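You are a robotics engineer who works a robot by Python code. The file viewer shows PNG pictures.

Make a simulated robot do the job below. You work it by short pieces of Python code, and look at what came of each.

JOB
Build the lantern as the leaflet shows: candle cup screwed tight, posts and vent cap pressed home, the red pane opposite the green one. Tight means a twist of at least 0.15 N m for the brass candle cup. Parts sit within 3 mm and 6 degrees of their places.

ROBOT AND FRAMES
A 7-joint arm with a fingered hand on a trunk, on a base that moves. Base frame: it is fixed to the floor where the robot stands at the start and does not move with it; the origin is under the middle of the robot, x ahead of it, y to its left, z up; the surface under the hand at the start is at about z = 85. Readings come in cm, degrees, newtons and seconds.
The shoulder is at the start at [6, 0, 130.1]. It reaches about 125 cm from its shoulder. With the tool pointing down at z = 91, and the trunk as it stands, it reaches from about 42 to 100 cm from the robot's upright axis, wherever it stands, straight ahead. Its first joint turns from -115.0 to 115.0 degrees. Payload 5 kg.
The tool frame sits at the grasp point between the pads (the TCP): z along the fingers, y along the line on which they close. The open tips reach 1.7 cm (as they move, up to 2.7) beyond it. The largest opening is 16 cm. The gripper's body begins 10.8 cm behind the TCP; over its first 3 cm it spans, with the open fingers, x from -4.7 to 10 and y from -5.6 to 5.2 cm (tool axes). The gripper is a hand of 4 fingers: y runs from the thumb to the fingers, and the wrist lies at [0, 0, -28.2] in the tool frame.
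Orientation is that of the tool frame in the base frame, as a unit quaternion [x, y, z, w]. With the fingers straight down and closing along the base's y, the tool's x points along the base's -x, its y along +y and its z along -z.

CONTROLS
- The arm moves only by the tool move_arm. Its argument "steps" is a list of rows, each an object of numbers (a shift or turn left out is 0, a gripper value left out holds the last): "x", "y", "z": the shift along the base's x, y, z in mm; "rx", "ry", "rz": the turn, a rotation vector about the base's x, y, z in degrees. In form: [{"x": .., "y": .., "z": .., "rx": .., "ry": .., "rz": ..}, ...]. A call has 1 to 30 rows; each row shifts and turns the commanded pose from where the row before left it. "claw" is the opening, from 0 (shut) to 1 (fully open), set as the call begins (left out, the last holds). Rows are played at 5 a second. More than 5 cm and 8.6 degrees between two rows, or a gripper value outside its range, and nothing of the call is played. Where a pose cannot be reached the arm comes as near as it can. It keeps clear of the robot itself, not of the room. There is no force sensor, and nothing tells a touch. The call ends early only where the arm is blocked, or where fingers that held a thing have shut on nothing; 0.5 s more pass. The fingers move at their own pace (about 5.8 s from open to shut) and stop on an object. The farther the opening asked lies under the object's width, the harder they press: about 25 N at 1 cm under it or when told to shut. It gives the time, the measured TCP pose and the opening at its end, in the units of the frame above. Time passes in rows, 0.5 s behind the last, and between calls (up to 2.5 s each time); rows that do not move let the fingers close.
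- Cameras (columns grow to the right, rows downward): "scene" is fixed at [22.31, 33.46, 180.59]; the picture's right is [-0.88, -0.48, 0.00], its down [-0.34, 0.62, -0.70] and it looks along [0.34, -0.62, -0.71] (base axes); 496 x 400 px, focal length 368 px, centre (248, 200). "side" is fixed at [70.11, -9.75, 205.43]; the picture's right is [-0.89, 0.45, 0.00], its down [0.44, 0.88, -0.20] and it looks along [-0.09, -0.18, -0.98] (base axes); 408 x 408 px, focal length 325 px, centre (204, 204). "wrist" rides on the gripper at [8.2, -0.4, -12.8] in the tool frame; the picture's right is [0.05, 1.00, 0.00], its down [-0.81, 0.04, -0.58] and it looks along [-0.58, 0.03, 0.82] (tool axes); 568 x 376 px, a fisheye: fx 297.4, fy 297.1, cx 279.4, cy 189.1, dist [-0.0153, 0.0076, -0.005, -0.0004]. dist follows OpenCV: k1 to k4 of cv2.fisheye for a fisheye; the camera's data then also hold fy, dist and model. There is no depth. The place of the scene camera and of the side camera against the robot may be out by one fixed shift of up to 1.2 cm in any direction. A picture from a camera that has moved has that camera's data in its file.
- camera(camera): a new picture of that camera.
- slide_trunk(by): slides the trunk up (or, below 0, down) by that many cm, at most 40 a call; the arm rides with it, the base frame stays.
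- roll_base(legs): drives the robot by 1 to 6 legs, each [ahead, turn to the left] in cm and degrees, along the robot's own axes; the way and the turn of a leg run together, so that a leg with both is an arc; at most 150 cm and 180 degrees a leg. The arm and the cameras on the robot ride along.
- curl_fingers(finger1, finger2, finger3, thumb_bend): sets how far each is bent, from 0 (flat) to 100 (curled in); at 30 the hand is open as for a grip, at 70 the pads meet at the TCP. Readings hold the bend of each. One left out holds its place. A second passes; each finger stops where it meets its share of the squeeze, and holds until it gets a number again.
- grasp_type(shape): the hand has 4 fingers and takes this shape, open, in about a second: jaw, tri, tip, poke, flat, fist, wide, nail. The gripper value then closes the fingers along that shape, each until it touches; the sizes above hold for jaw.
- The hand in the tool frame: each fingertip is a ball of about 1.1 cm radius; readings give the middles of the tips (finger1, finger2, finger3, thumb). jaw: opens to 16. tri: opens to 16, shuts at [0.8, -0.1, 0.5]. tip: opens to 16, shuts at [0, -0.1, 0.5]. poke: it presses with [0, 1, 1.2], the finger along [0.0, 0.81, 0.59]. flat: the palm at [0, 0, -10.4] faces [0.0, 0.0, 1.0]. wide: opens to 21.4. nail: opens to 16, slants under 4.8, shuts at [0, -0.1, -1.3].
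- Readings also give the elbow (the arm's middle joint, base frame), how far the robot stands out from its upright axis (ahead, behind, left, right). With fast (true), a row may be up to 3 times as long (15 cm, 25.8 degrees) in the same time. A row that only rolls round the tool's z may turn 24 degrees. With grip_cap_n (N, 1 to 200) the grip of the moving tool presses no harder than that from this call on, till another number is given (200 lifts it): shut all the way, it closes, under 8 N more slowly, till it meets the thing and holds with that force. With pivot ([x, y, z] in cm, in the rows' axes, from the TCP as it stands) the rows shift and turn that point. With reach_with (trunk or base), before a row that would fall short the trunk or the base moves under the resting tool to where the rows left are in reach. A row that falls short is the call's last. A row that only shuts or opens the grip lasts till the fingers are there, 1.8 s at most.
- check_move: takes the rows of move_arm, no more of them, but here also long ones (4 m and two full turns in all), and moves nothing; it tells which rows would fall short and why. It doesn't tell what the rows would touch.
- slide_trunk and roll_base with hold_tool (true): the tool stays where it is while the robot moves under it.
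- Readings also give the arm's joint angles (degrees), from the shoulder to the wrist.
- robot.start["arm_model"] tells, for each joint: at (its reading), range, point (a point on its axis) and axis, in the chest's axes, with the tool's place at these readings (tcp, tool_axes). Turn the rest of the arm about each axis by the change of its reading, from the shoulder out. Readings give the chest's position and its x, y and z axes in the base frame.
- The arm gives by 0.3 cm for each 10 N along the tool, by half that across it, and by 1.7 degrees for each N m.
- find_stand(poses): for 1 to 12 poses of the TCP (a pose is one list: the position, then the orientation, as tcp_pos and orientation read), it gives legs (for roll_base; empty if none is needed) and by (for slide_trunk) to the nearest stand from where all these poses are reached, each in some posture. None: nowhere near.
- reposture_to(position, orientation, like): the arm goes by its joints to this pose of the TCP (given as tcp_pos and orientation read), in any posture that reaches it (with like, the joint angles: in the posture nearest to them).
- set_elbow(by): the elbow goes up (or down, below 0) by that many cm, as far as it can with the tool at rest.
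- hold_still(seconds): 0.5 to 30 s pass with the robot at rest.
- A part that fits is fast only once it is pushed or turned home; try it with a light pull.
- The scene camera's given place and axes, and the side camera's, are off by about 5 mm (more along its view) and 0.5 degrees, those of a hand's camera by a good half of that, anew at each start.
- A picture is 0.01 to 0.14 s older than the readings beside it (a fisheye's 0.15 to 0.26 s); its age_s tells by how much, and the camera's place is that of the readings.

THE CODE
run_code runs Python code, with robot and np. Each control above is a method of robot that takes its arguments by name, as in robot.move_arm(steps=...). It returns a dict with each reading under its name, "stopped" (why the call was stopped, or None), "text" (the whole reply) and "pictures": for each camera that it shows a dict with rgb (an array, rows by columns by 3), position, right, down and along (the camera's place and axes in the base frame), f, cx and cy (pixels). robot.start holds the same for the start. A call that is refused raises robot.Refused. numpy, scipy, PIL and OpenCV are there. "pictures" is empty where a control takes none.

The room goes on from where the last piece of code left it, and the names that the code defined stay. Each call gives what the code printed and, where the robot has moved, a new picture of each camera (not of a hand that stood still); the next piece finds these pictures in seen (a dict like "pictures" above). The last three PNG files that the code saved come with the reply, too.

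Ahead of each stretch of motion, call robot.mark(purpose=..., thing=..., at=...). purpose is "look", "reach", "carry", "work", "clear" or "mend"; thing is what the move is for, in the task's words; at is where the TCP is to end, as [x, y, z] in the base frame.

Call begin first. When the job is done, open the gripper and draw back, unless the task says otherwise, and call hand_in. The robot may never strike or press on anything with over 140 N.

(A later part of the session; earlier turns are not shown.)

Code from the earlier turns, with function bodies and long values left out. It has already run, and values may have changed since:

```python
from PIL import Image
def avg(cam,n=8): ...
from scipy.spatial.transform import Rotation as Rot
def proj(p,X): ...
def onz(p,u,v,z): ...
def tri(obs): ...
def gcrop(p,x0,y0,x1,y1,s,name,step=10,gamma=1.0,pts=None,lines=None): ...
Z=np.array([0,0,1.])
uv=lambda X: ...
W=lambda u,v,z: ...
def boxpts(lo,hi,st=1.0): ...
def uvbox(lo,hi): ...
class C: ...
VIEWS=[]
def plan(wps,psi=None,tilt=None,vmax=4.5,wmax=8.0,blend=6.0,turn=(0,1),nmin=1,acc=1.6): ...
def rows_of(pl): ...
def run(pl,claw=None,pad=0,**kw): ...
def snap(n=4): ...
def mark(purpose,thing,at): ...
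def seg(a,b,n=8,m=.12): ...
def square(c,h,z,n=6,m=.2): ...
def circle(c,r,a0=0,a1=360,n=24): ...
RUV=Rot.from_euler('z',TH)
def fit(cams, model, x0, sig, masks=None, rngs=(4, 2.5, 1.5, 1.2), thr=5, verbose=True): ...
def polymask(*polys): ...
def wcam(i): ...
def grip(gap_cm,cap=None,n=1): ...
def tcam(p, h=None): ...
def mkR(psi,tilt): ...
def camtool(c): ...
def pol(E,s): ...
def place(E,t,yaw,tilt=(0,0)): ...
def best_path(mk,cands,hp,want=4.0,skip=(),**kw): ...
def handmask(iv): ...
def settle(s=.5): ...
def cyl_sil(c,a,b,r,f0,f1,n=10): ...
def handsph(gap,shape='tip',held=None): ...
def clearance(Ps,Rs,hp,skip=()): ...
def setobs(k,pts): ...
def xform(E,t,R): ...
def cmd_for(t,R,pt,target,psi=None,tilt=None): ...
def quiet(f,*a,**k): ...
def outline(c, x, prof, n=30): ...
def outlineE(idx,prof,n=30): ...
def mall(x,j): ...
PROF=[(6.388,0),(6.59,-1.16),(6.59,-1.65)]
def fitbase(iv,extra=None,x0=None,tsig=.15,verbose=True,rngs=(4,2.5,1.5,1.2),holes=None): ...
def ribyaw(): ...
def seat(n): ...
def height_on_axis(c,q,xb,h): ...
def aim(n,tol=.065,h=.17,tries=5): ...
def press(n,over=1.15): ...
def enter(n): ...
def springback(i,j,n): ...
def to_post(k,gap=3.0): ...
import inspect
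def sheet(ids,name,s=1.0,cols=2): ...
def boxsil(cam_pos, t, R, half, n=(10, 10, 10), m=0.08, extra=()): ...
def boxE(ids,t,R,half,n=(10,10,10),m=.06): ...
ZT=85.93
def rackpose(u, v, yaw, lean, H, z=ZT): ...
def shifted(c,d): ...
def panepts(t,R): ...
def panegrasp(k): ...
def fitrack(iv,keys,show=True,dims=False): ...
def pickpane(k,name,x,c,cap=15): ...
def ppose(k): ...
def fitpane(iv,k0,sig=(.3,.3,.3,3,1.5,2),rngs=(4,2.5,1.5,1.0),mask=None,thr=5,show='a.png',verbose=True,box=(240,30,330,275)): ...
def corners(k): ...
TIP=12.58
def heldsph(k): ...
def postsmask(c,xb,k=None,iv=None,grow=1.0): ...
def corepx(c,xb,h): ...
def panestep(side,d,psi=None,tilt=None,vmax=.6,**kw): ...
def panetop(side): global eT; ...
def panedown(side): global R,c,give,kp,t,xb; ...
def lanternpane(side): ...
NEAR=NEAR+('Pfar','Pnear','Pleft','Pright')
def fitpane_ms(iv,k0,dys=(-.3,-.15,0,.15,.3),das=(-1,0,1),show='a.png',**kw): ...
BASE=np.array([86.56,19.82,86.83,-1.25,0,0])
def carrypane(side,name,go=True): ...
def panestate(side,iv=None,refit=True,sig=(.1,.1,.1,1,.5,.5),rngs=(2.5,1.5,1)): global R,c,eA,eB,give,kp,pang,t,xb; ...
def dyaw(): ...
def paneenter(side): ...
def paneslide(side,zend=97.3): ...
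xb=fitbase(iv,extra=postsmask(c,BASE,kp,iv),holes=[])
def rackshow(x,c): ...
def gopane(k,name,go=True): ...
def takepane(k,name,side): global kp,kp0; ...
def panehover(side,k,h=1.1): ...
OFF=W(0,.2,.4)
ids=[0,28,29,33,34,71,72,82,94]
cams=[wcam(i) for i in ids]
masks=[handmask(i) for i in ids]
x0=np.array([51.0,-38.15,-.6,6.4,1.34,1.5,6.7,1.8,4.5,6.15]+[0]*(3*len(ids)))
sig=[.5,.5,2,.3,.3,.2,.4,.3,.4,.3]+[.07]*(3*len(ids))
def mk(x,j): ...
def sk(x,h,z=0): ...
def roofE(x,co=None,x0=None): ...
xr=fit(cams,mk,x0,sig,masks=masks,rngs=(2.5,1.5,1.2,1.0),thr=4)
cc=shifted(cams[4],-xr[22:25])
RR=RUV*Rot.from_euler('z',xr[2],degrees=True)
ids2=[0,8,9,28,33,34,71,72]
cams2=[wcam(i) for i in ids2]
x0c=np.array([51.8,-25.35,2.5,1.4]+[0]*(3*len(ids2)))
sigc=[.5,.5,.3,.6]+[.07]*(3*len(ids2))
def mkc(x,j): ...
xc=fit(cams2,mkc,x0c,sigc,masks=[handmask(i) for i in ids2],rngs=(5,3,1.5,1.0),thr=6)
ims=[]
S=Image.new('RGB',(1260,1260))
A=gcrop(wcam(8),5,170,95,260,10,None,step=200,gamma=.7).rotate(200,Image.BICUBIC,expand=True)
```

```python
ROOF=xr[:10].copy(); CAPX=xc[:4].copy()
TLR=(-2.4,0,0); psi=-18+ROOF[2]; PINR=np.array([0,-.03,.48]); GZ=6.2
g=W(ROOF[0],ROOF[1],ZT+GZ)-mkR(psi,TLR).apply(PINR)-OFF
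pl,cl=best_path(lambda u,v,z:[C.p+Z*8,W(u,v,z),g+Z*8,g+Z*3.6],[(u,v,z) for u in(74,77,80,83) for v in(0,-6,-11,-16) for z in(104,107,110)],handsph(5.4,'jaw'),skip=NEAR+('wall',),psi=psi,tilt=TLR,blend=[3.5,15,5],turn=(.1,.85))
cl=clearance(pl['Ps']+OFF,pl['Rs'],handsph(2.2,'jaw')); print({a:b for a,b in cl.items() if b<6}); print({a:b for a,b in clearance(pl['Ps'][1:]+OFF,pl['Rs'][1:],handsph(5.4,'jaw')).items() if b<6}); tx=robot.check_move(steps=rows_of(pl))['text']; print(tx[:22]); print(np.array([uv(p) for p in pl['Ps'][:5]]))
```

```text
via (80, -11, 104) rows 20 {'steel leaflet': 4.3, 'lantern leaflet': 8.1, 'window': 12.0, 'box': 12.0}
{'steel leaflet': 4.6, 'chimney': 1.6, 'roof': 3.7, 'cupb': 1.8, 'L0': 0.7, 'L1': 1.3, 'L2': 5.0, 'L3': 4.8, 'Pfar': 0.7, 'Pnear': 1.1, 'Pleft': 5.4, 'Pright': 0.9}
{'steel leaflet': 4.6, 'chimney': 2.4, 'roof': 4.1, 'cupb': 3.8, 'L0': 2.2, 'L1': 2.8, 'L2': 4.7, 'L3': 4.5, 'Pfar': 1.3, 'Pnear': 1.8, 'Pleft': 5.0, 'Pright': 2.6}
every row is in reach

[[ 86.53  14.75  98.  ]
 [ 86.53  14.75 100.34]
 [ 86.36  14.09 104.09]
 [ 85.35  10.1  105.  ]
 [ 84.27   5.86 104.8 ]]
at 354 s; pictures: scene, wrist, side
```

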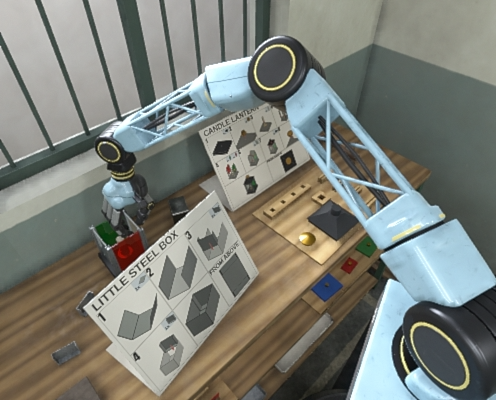

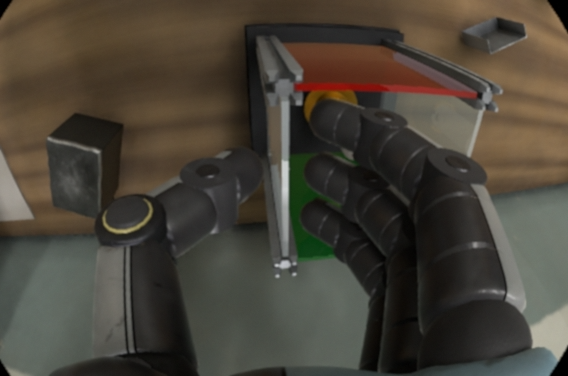

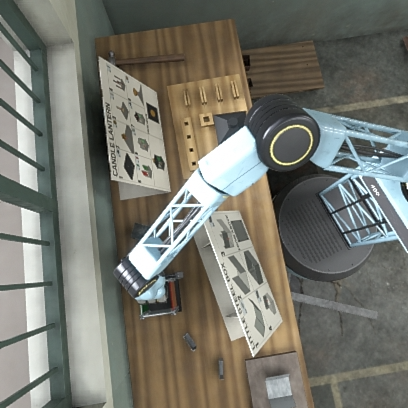

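```python
mark('reach','roof',g); run(pl,claw=5.4/16); settle(); snap(6)
def fitroofW(iv,x0,sig=(.5,.5,.15,2,.1,.1),show='a.png',rngs=(4,2.5,1.5,1)):
    c=wcam(iv); E=roofE(ROOF); f=lambda x,j:place(E,x[:3],x[3],x[4:6])
    x=fit([c],f,x0,sig,masks=[handmask(iv)],rngs=rngs,thr=3)
    if show: gcrop(c,130,0,450,260,4,show,step=20,gamma=.55,pts=f(x,0)[fit.D[0][2],:3])
    return x,c
x,c=fitroofW(len(VIEWS)-1,[ROOF[0],ROOF[1],ZT,ROOF[2],0,0])
```

```text
t 357.9 stop None | tcp uv [ 51.1  -37.98  96.09] cmd [ 50.94 -38.37  95.81] err [0.16 0.39 0.28] roterr(uvz) [0.14 0.06 0.22] psi -18.6 gap 5.39 q [92.9, 51.8, 42.7, 112.4, -53.1, 39.5, -88.1]
view 139 cam in tool [  8.25  -0.69 -12.95] [-0.5748  0.0312  0.8177]
fit [ 51.106 -38.08   85.937  -0.644   0.047  -0.099] sd [0.007 0.006 0.013 0.06  0.063 0.057] n 76 med px 0.11
at 358 s; pictures: scene, wrist, side, a.png
```

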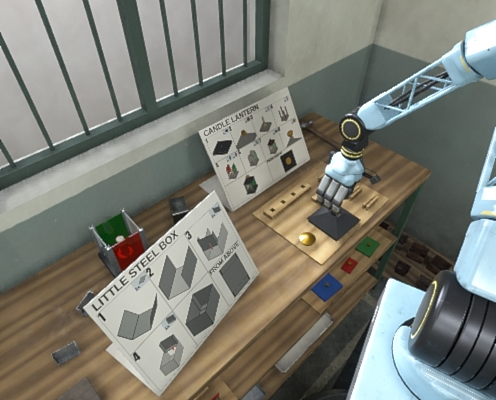

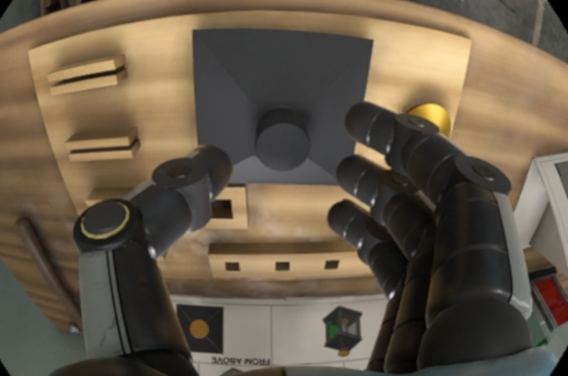

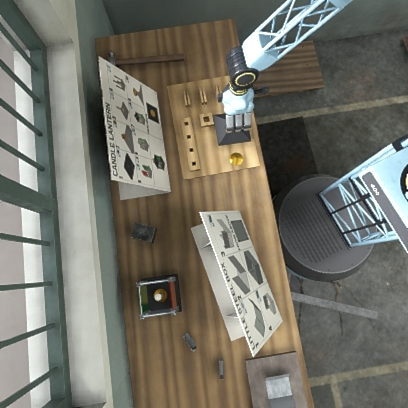

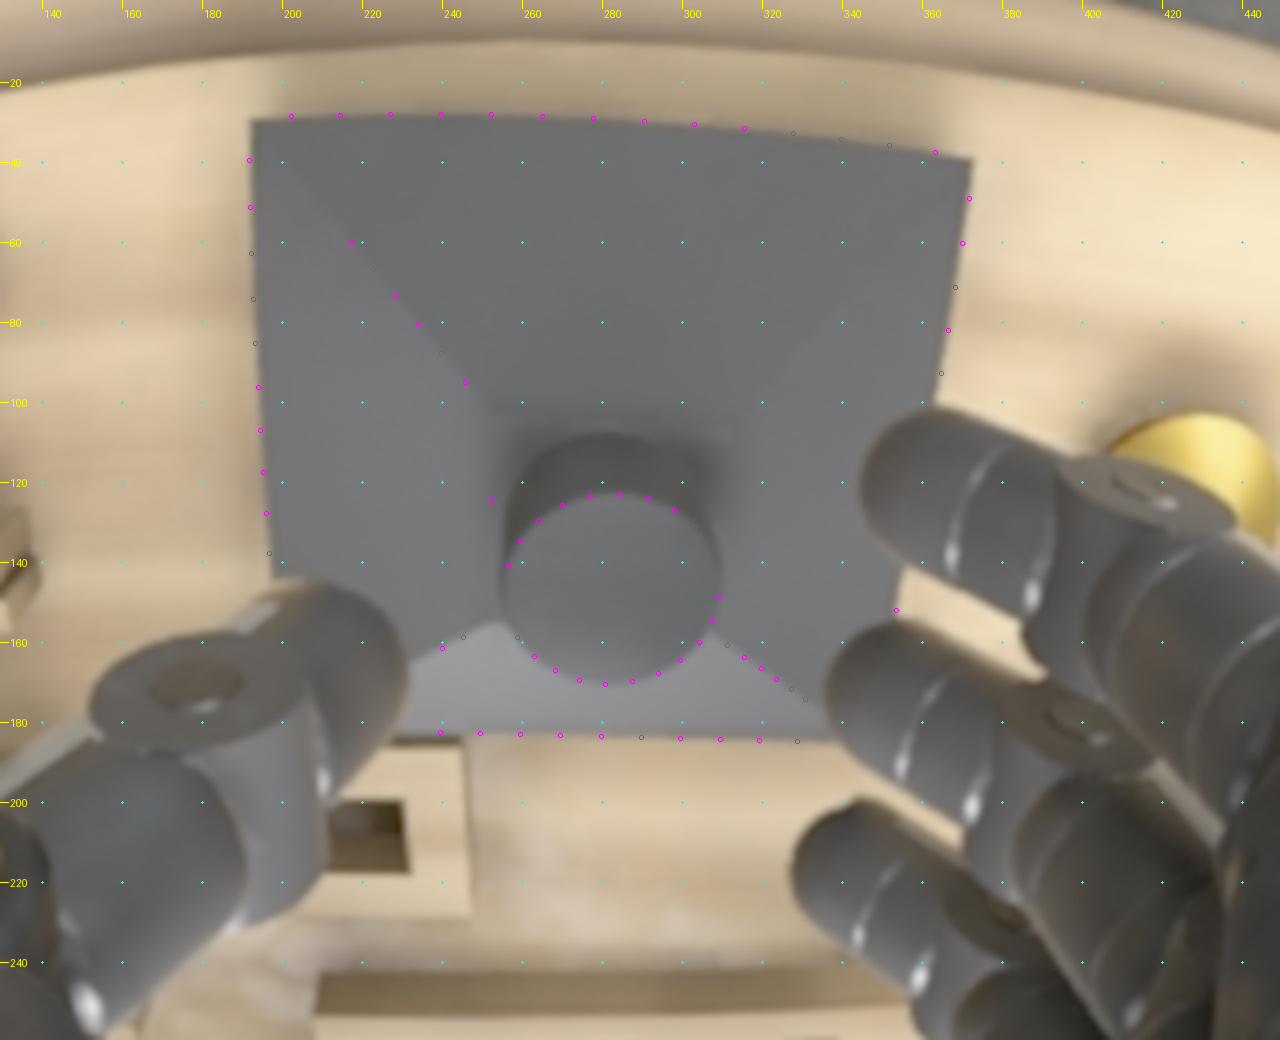

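```python
t,R=camtool(c); g=cmd_for(t,R,PINR,W(x[0],x[1],x[2]+6.1)); print(uv(g-C.p)); mark('reach','roof',g)
run(plan([g],vmax=1.5,acc=1.0)); grip(2.0,cap=200); settle(); snap(6)
RFL=Rot.from_euler('y',180,degrees=True)
def rpose(k): # k: chimney axis at 6.1 over the skirt's foot in the tool frame, and rotation
    R=Rot.from_rotvec(np.radians(k[3:6]))*RFL; return np.array(k[:3])-R.apply([0,0,6.1]),R
def fitroof(iv,k0,sig=(.3,.3,.3,2,2,2),show='a.png',rngs=(4,2.5,1.5,1),extra=None):
    p=tcam(VIEWS[iv]); E=np.vstack([roofE(ROOF),square((0,0),ROOF[3],ROOF[4],13,.09),circle((0,0,ROOF[8]),ROOF[5],120,240,10)]); f=lambda x,j:xform(E,*rpose(x))
    m=handmask(iv); m=m if extra is None else m|extra
    k=fit([p],f,k0,sig,masks=[m],rngs=rngs,thr=3); fitroof.pts=f(k,0)[fit.D[0][2],:3]
    if show: gcrop(p,130,0,450,260,4,show,step=20,gamma=.55,pts=fitroof.pts)
    return k
kr=fitroof(len(VIEWS)-1,[0,0,.48,2.4,0,0])
```

```text
[ 0.05  0.1  -3.66]
t 359.7 stop None | tcp uv [ 51.09 -38.03  92.55] cmd [ 50.99 -38.27  92.15] err [0.1  0.24 0.4 ] roterr(uvz) [0.14 0.06 0.33] psi -18.6 gap 5.39 q [90.5, 54.4, 39.4, 111.7, -55.6, 36.7, -86.2]
t 361.0 stop None | tcp uv [ 51.09 -38.02  92.59] cmd [ 50.99 -38.27  92.15] err [0.1  0.25 0.44] roterr(uvz) [0.26 0.08 0.22] psi -18.6 gap 2.68 q [90.6, 54.5, 39.5, 111.6, -55.5, 36.8, -86.4]
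bend [69.0, 61.0, 68.0, 64.0] tips [[2.96, 1.47, 0.28], [0.02, 2.91, 0.57], [-2.98, 1.57, 0.34], [0.01, -2.16, 0.11]]
view 140 cam in tool [  8.21  -0.46 -12.78] [-0.5776  0.0307  0.8157]
fit [ 0.133  0.475  0.383  3.859 -0.092  0.401] sd [0.006 0.01  0.01  0.096 0.065 0.048] n 74 med px 0.08
at 362 s; pictures: scene, wrist, side, a.png
```

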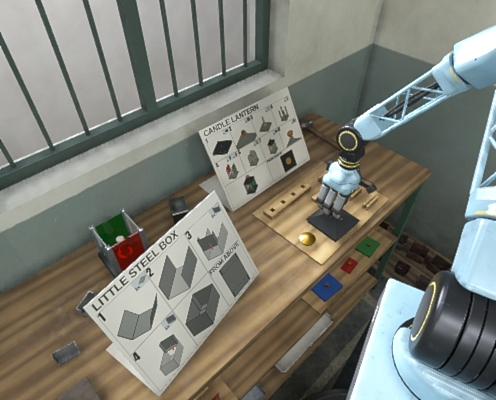

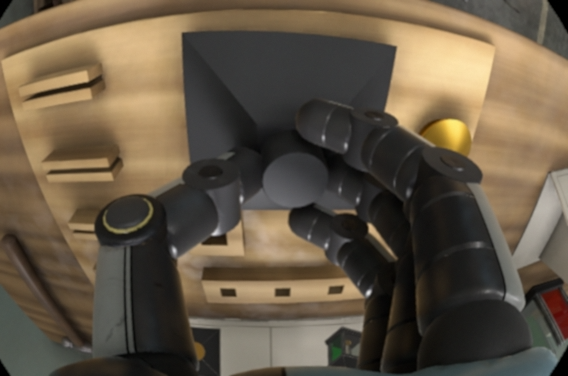

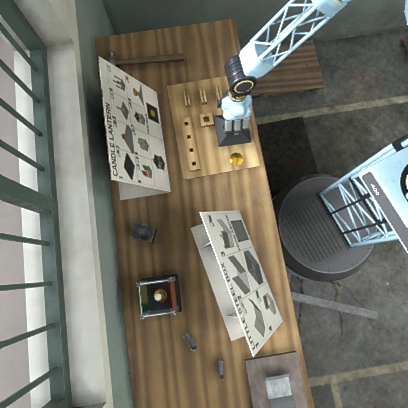

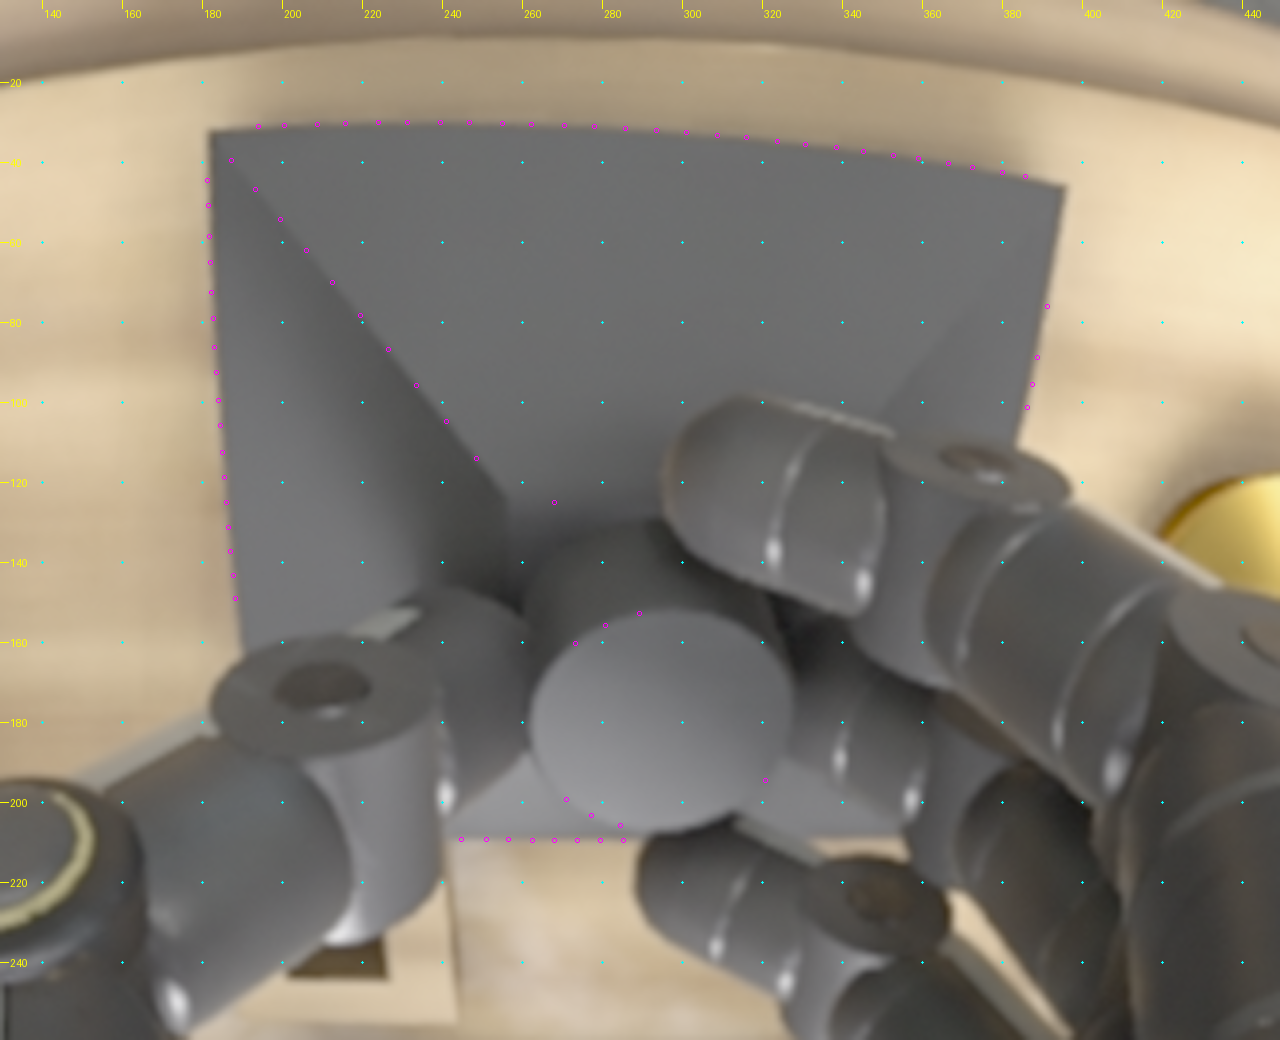

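```python
mark('carry','roof',W(BASE[0],BASE[1],104.8))
run(plan([C.p+W(-.15,0,3.5)],vmax=1.2,acc=.6)); settle(); snap(6)
RMASK=polymask([(292,110),(315,94),(360,104),(400,112),(568,150),(568,376),(286,376),(286,211),(322,203),(333,185),(330,160),(315,147),(292,135)],[(176,176),(190,158),(240,143),(258,153),(258,190),(243,203),(243,376),(100,376),(100,200)])
def fitroof(iv,k0,sig=(.3,.3,.3,2,2,2),show='a.png',rngs=(4,2.5,1.5,1),extra=None):
    p=tcam(VIEWS[iv]); E=np.vstack([roofE(ROOF)[:-16],square((0,0),ROOF[3],ROOF[4],13,.09),circle((0,0,ROOF[6]),ROOF[5],7.5,367.5,24),circle((0,0,ROOF[8]),ROOF[5],120,240,10)])
    q=proj(p,xform(E,*rpose(k0))[:,:3]); top=proj(p,xform(circle((0,0,ROOF[6]),ROOF[5]+.15),*rpose(k0))[:,:3]); hid=polymask(top)[np.clip(q[:,1].round().astype(int),0,375),q[:,0].round().astype(int)]&(E[:,2]<6.5)
    E=E[~hid]; f=lambda x,j:xform(E,*rpose(x)); m=RMASK if extra is None else RMASK|extra
    k=fit([p],f,k0,sig,masks=[m],rngs=rngs,thr=3); fitroof.pts=f(k,0)[fit.D[0][2],:3]
    if show: gcrop(p,130,0,450,260,4,show,step=20,gamma=.55,pts=fitroof.pts)
    return k
kr0=fitroof(len(VIEWS)-2,kr,show=None); kr=fitroof(len(VIEWS)-1,kr0,rngs=(6,4,2.5,1.5,1)); print(C.last['finger_gap'],C.last['fingertips'])
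```

```text
t 363.0 stop None | tcp uv [ 50.85 -37.96  95.99] cmd [ 50.84 -38.27  95.65] err [0.01 0.31 0.34] roterr(uvz) [0.14 0.06 0.22] psi -18.6 gap 2.32 q [92.8, 51.8, 42.6, 112.9, -53.7, 39.1, -87.5]
view 141 cam in tool [  8.21  -0.4  -12.99] [-0.577   0.0277  0.8162]
fit [ 0.137  0.472  0.385  3.858 -0.149  0.369] sd [0.005 0.004 0.009 0.05  0.05  0.046] n 120 med px 0.11
fit [0.131 0.25  0.568 2.396 0.062 0.402] sd [0.005 0.004 0.008 0.05  0.048 0.047] n 115 med px 0.1
2.3 [[2.98, 1.82, 0.52], [-0.01, 2.74, 0.73], [-3.04, 1.73, 0.48], [0.01, -2.42, 0.37]]
at 364 s; pictures: scene, wrist, side, a.png
```

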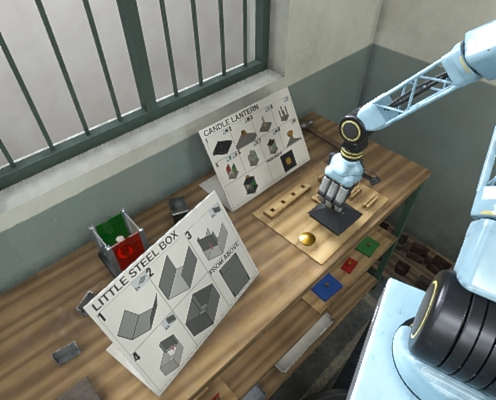

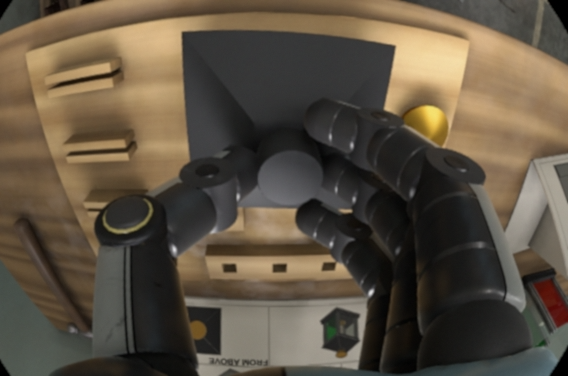

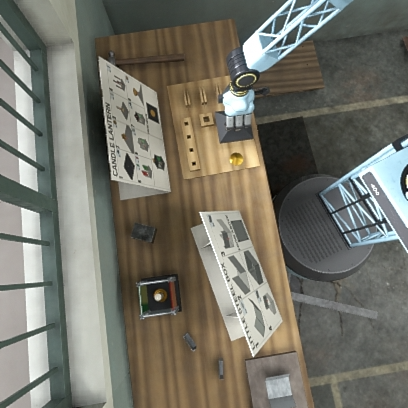

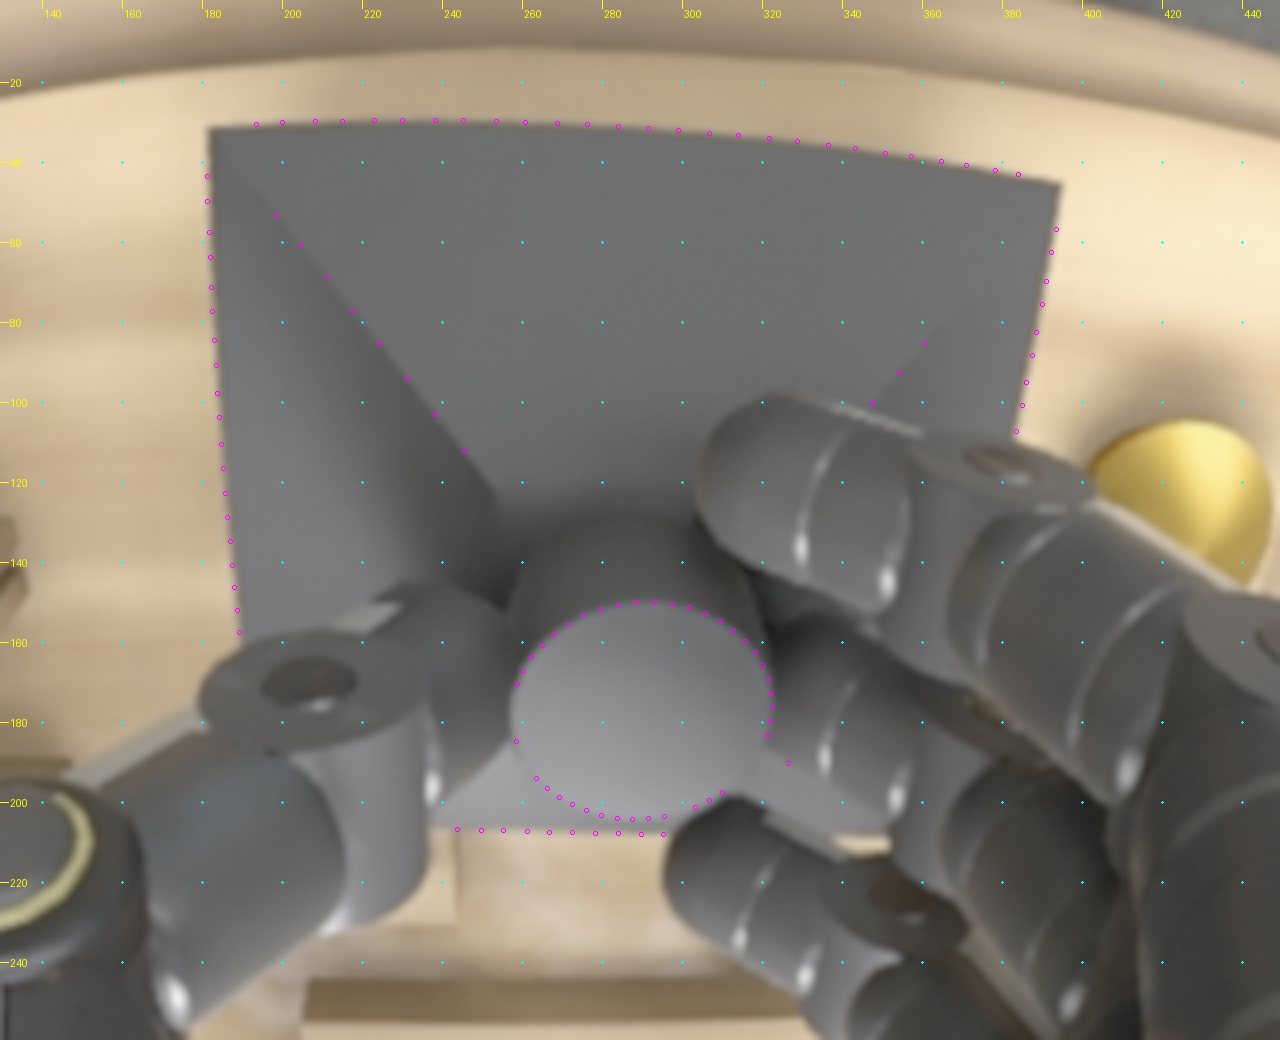

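```python
grip(1.0); settle(); snap(6); kr=fitroof(len(VIEWS)-1,kr,rngs=(6,4,2.5,1.5,1)); print(C.last['finger_gap'],C.last['fingertips'])
setobs('roof',None); setobs('chimney',None); setobs('cap',uvbox((49,-28.1,86),(54.2,-22.9,88.6)))
def roofsph(k):
    t,R=rpose(k); P=R.apply(boxpts((-6.5,-6.5,0),(6.5,6.5,1.4),1.0))+t; return np.vstack([handsph(3.2,'jaw'),np.c_[P,np.zeros(len(P))]])
def roofplan(k,h=1.0):
    psi=-18+BASE[3]+k[5]; tl=(-k[3],-k[4],0); g=W(*BASE[:3])+Z*(TIP+h)-mkR(psi,tl).apply(rpose(k)[0])-OFF; print(uv(g),psi,tl); LAN=('L0','L1','L2','L3','cupb','Pfar','Pnear','Pleft','Pright')
    pl,cl=best_path(lambda z0,u,v,z:[C.p+W(0,0,z0),W(u,v,z),g+W(-.3,-1.5,3.2),g],[(z0,u,v,z) for z0 in(5,7) for u in(76,79,82) for v in(-6,-12,-16) for z in(108,110,112)],roofsph(k),want=4.5,skip=LAN,psi=psi,tilt=tl,blend=[5,15,4],acc=.9,vmax=4,turn=(.15,.85))
    cl=clearance(pl['Ps']+OFF,pl['Rs'],roofsph(k)); print({a:b for a,b in cl.items() if b<8}); tx=robot.check_move(steps=rows_of(pl))['text']; print(tx[:22]); return pl,g
pl,g=roofplan(kr)
```

```text
t 364.2 stop None | tcp uv [ 50.83 -37.95  95.99] cmd [ 50.84 -38.27  95.65] err [-0.01  0.32  0.34] roterr(uvz) [0.14 0.06 0.22] psi -18.6 gap 2.01 q [92.8, 51.8, 42.6, 112.8, -53.7, 39.1, -87.5]
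bend [71.0, 60.0, 71.0, 65.0] tips [[3.0, 0.97, 0.18], [0.01, 2.86, 0.84], [-2.94, 1.06, 0.18], [-0.05, -2.02, 0.31]]
view 142 cam in tool [  8.21  -0.39 -12.99] [-0.5771  0.0276  0.8162]
fit [ 0.149  0.628  0.541  7.061 -0.228  0.318] sd [0.005 0.004 0.009 0.054 0.058 0.046] n 113 med px 0.16
1.89 [[3.02, 0.93, 0.26], [-0.01, 3.02, 0.81], [-2.94, 1.06, 0.18], [-0.05, -2.02, 0.31]]
[ 86.7   18.93 106.57] -18.931667772372833 (np.float64(-7.061268781458636), np.float64(0.22785982713601272), 0)
via (5, 76, -16, 110) rows 24 {'steel leaflet': 4.6, 'lantern leaflet': 4.5, 'wall': 7.2, 'window': 12.0, 'box': 12.0, 'endpiece': 12.0, 'cap': 4.7}
{'steel leaflet': 4.4, 'lantern leaflet': 4.8, 'wall': 7.2, 'cupb': 4.8, 'L0': 1.0, 'L1': 1.0, 'L2': 1.0, 'L3': 1.0, 'Pfar': 1.6, 'Pnear': 1.7, 'Pleft': 1.7, 'Pright': 1.7, 'cap': 3.4}
every row is in reach
at 365 s; pictures: scene, wrist, side, a.png
```

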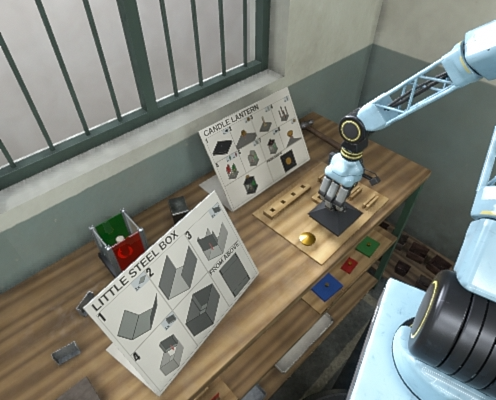

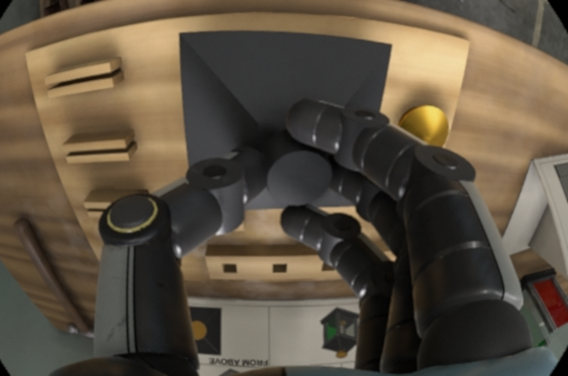

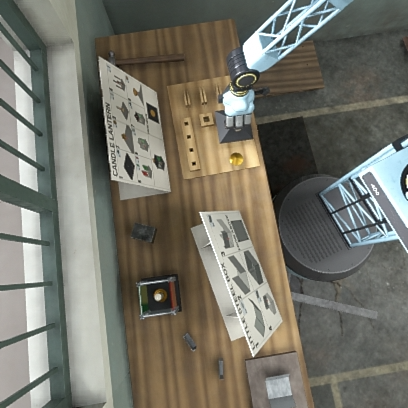

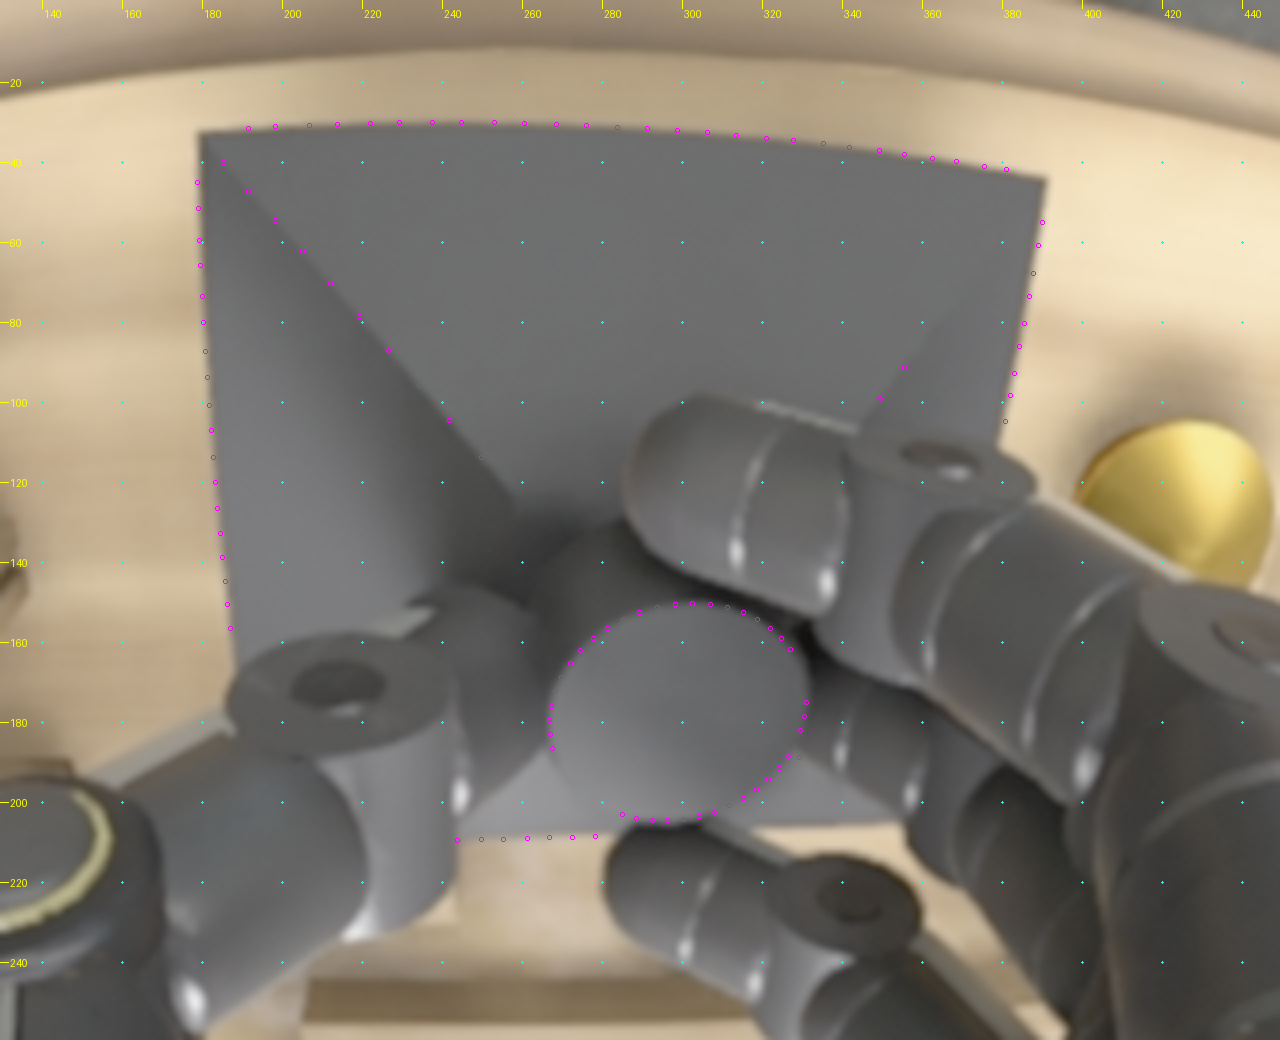

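```python
RMASK=polymask([(282,112),(300,93),(350,102),(400,112),(568,150),(568,376),(278,376),(278,209),(322,203),(338,185),(335,160),(315,146),(284,135)],[(180,176),(195,155),(245,141),(263,151),(263,190),(246,203),(246,376),(100,376),(100,200)])
mark('carry','roof',g-Z*2.1); run(pl); settle(); snap(6)
kr=fitroof(len(VIEWS)-1,kr,rngs=(6,4,2.5,1.5,1)); print(C.last['finger_gap'],C.last['fingertips'])
gcrop(wcam(len(VIEWS)-1),170,0,400,70,6,'b.png',step=10,gamma=.5)
sc=avg('scene',8); gcrop(sc,70,170,170,285,10,'c.png',step=10,gamma=.6)
```

```text
t 370.0 stop None | tcp uv [ 86.94  19.12 107.01] cmd [ 86.7   18.93 106.57] err [0.23 0.19 0.44] roterr(uvz) [ 0.12 -0.11  0.47] psi -18.9 gap 1.72 q [33.1, 61.4, 48.4, 72.9, -40.0, 61.4, -55.6]
view 143 cam in tool [  8.21  -0.58 -12.97] [-0.5754  0.0288  0.8174]
fit [0.162 0.433 0.591 4.084 0.061 0.343] sd [0.005 0.004 0.009 0.052 0.06  0.045] n 122 med px 0.11
1.72 [[3.04, 1.05, 0.32], [-0.01, 2.81, 0.81], [-3.06, 1.19, 0.3], [0.06, -2.21, 0.39]]
at 370 s; pictures: scene, wrist, side, a.png, b.png, c.png
```

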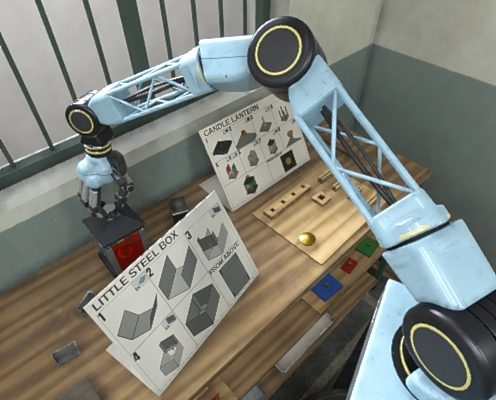

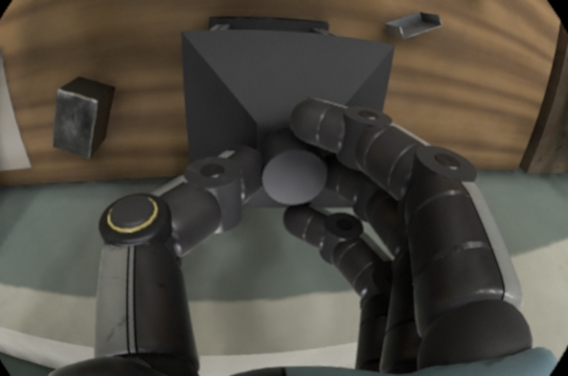

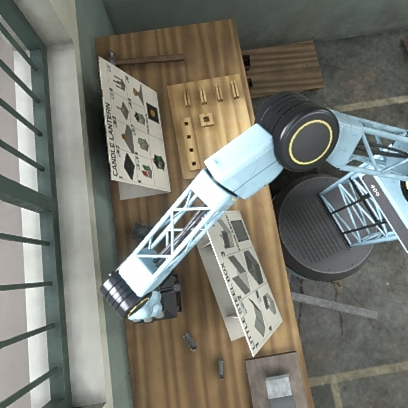

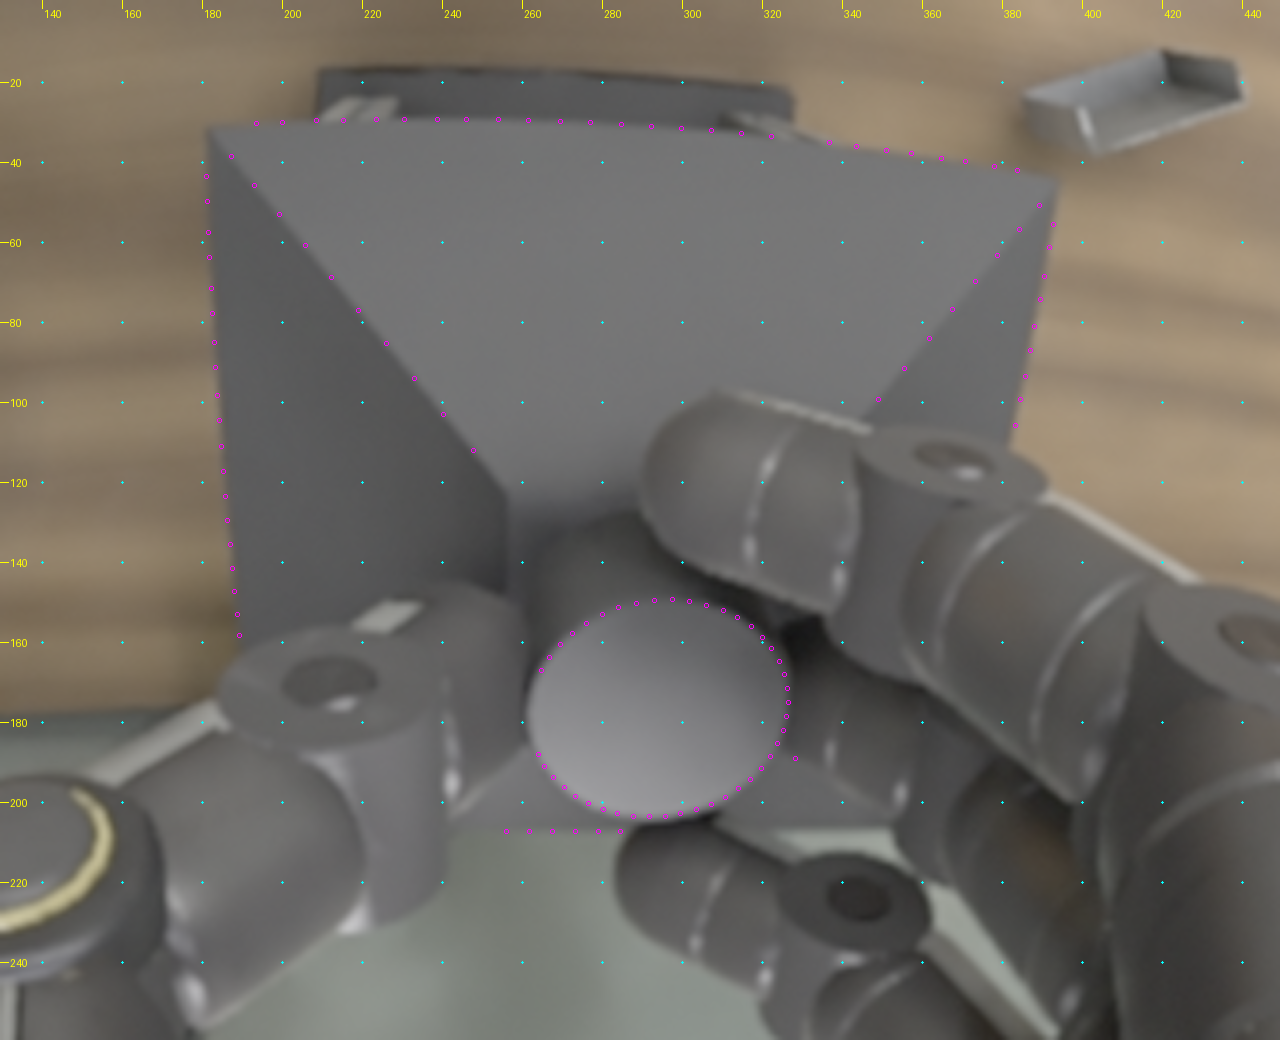

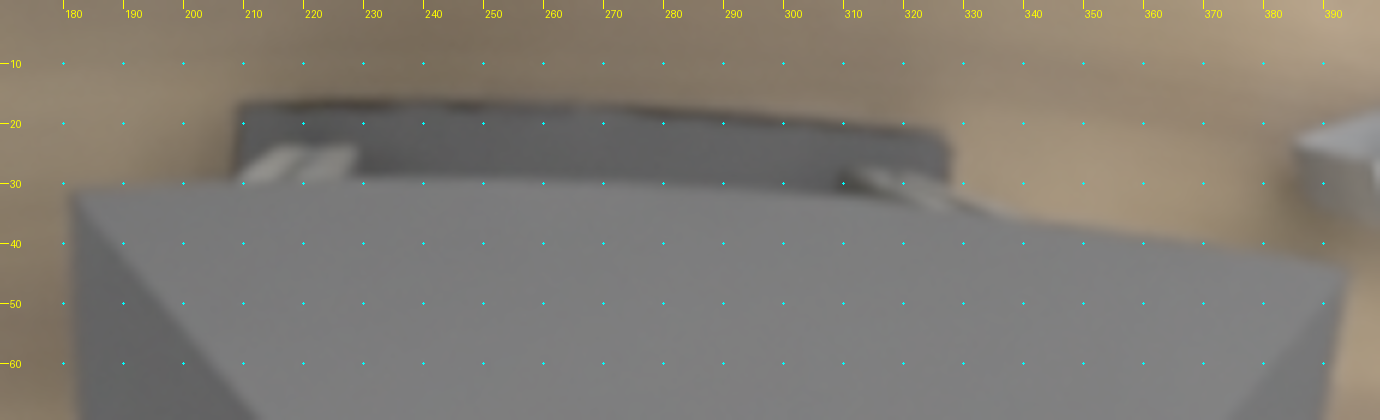

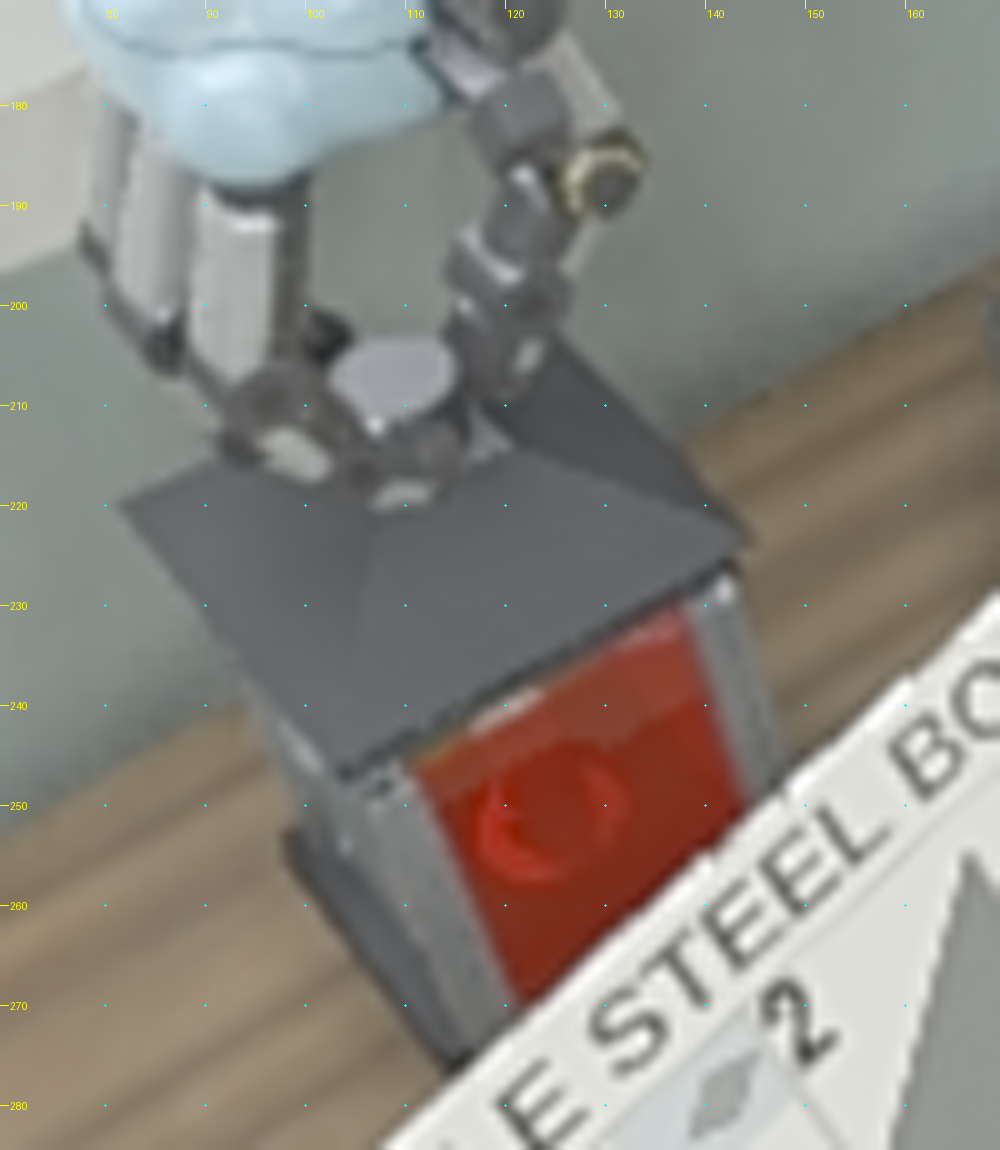

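```python
print(PROF)
def roofmask(iv,k,grow=.12):
    p=tcam(VIEWS[iv]); return polymask(proj(p,xform(square((0,0),ROOF[3]+grow,ROOF[4],12,0),*rpose(k))[:,:3]).round())
def fitbase2(iv,extra,x0=None,n=160):
    c=wcam(iv); x0=BASE if x0 is None else x0; E=outlineE(outline(c,x0,PROF),PROF,n); f=lambda x,j:place(E,x[:3],x[3],x[4:6])
    x=fit([c],f,[*x0[:4],0,0],[2,2,.12,3,.01,.01],masks=[extra],thr=3); fitbase.pts=f(x,0)[fit.D[0][2],:3]; return x
def roofstate(refit=True):
    global kr,xb,c,t,R,er,ang,give
    iv=len(VIEWS)-1; c=wcam(iv); t,R=camtool(c)
    if refit: kr=fitroof(iv,kr,show=None)
    xb=fitbase2(iv,roofmask(iv,kr)|postsmask(c,BASE,grow=.8)); tr,Rr=rpose(kr); RB=RUV*Rot.from_euler('z',xb[3],degrees=True)
    er=RB.inv().apply(R.apply(tr)+t-W(*xb[:3])); ang=np.degrees((RB.inv()*R*Rr).as_rotvec()); give=t-C.p+W(*BASE[:3])-W(*xb[:3]); roofstate.RB=RB
    print('skirt foot vs plate centre',er.round(2),'angles',ang.round(2),'give',uv(give),'read give',uv(np.array(C.last['tcp_pos'])-C.p))
    gcrop(c,170,0,400,70,6,'a.png',step=10,gamma=.5,pts=fitbase.pts)
roofstate()
```

```text
[(6.388, 0), (6.59, -1.16), (6.59, -1.65)]
fit [0.162 0.433 0.591 4.074 0.055 0.34 ] sd [0.005 0.004 0.009 0.053 0.06  0.046] n 122 med px 0.11
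fit [86.684 19.82  86.83  -1.241 -0.    -0.   ] sd [0.005 0.02  0.12  0.051 0.01  0.01 ] n 166 med px 0.1
skirt foot vs plate centre [ 0.07  0.02 13.66] angles [3.1  0.14 0.42] give [0.1  0.07 0.54] read give [0.23 0.18 0.47]
at 370 s; pictures: a.png
```

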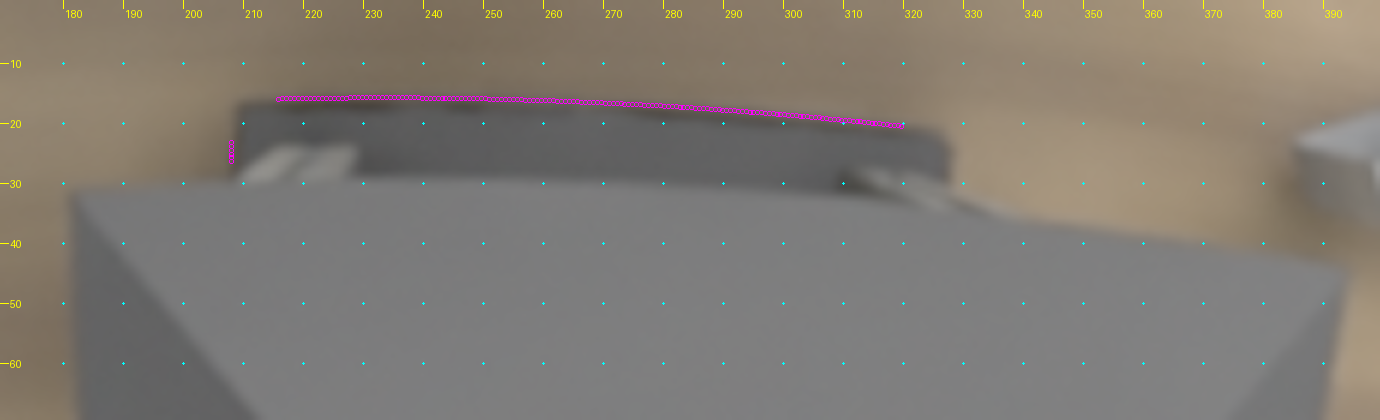

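```python
def fitbase2(iv,extra,x0=None,n=160):
    c=wcam(iv); x0=BASE if x0 is None else x0
    E=np.vstack([xform(pol(seg((PROF[j][0],-6.2,PROF[j][1]),(PROF[j][0],6.2,PROF[j][1]),n if k%2 else 50,0),1),np.zeros(3),Rot.from_euler('z',90*k,degrees=True)) for k,j in enumerate(outline(c,x0,PROF))])
    f=lambda x,j:place(E,x[:3],x[3],x[4:6])
    x=fit([c],f,[*x0[:4],0,0],[2,2,.08,3,.01,.01],masks=[extra],thr=3); fitbase.pts=f(x,0)[fit.D[0][2],:3]; return x
roofstate()
def roofstep(h,level=True,gain=1,vmax=.5):
    tr,Rr=rpose(kr); now=R.apply(tr)+t; tgt=now+roofstate.RB.apply([-gain*er[0],-gain*er[1],h-er[2]])
    psi=C.psi-ang[2]*level; tl=C.tilt+np.array([ang[0],-ang[1],0])*level
    quiet(run,plan([cmd_for(t,R,tr,tgt,psi,tl)],psi=psi,tilt=tl,vmax=vmax,wmax=1.2,acc=.6)); settle(); quiet(snap,6); print('cmd',uv(C.p),C.tilt.round(2)); roofstate()
roofstep(TIP+.25)
```

```text
fit [0.162 0.432 0.591 4.071 0.057 0.338] sd [0.005 0.004 0.009 0.053 0.06  0.046] n 122 med px 0.11
fit [86.685 19.837 86.804 -1.201 -0.    -0.   ] sd [0.006 0.013 0.041 0.085 0.01  0.01 ] n 65 med px 0.1
skirt foot vs plate centre [ 0.07  0.   13.68] angles [3.1  0.14 0.38] give [0.1  0.06 0.57] read give [0.23 0.18 0.47]
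cmd [ 86.62  19.29 105.75] [-3.96  0.09  0.  ]
fit [ 0.164  0.431  0.586  4.019 -0.014  0.337] sd [0.006 0.004 0.009 0.053 0.067 0.046] n 118 med px 0.11
fit [86.635 19.821 86.75  -1.316  0.    -0.   ] sd [0.005 0.012 0.039 0.081 0.01  0.01 ] n 64 med px 0.1
skirt foot vs plate centre [-0.09  0.17 12.72] angles [ 0.1   0.37 -0.1 ] give [0.05 0.21 0.45] read give [0.11 0.28 0.41]
at 372 s; pictures: scene, wrist, side, a.png
```

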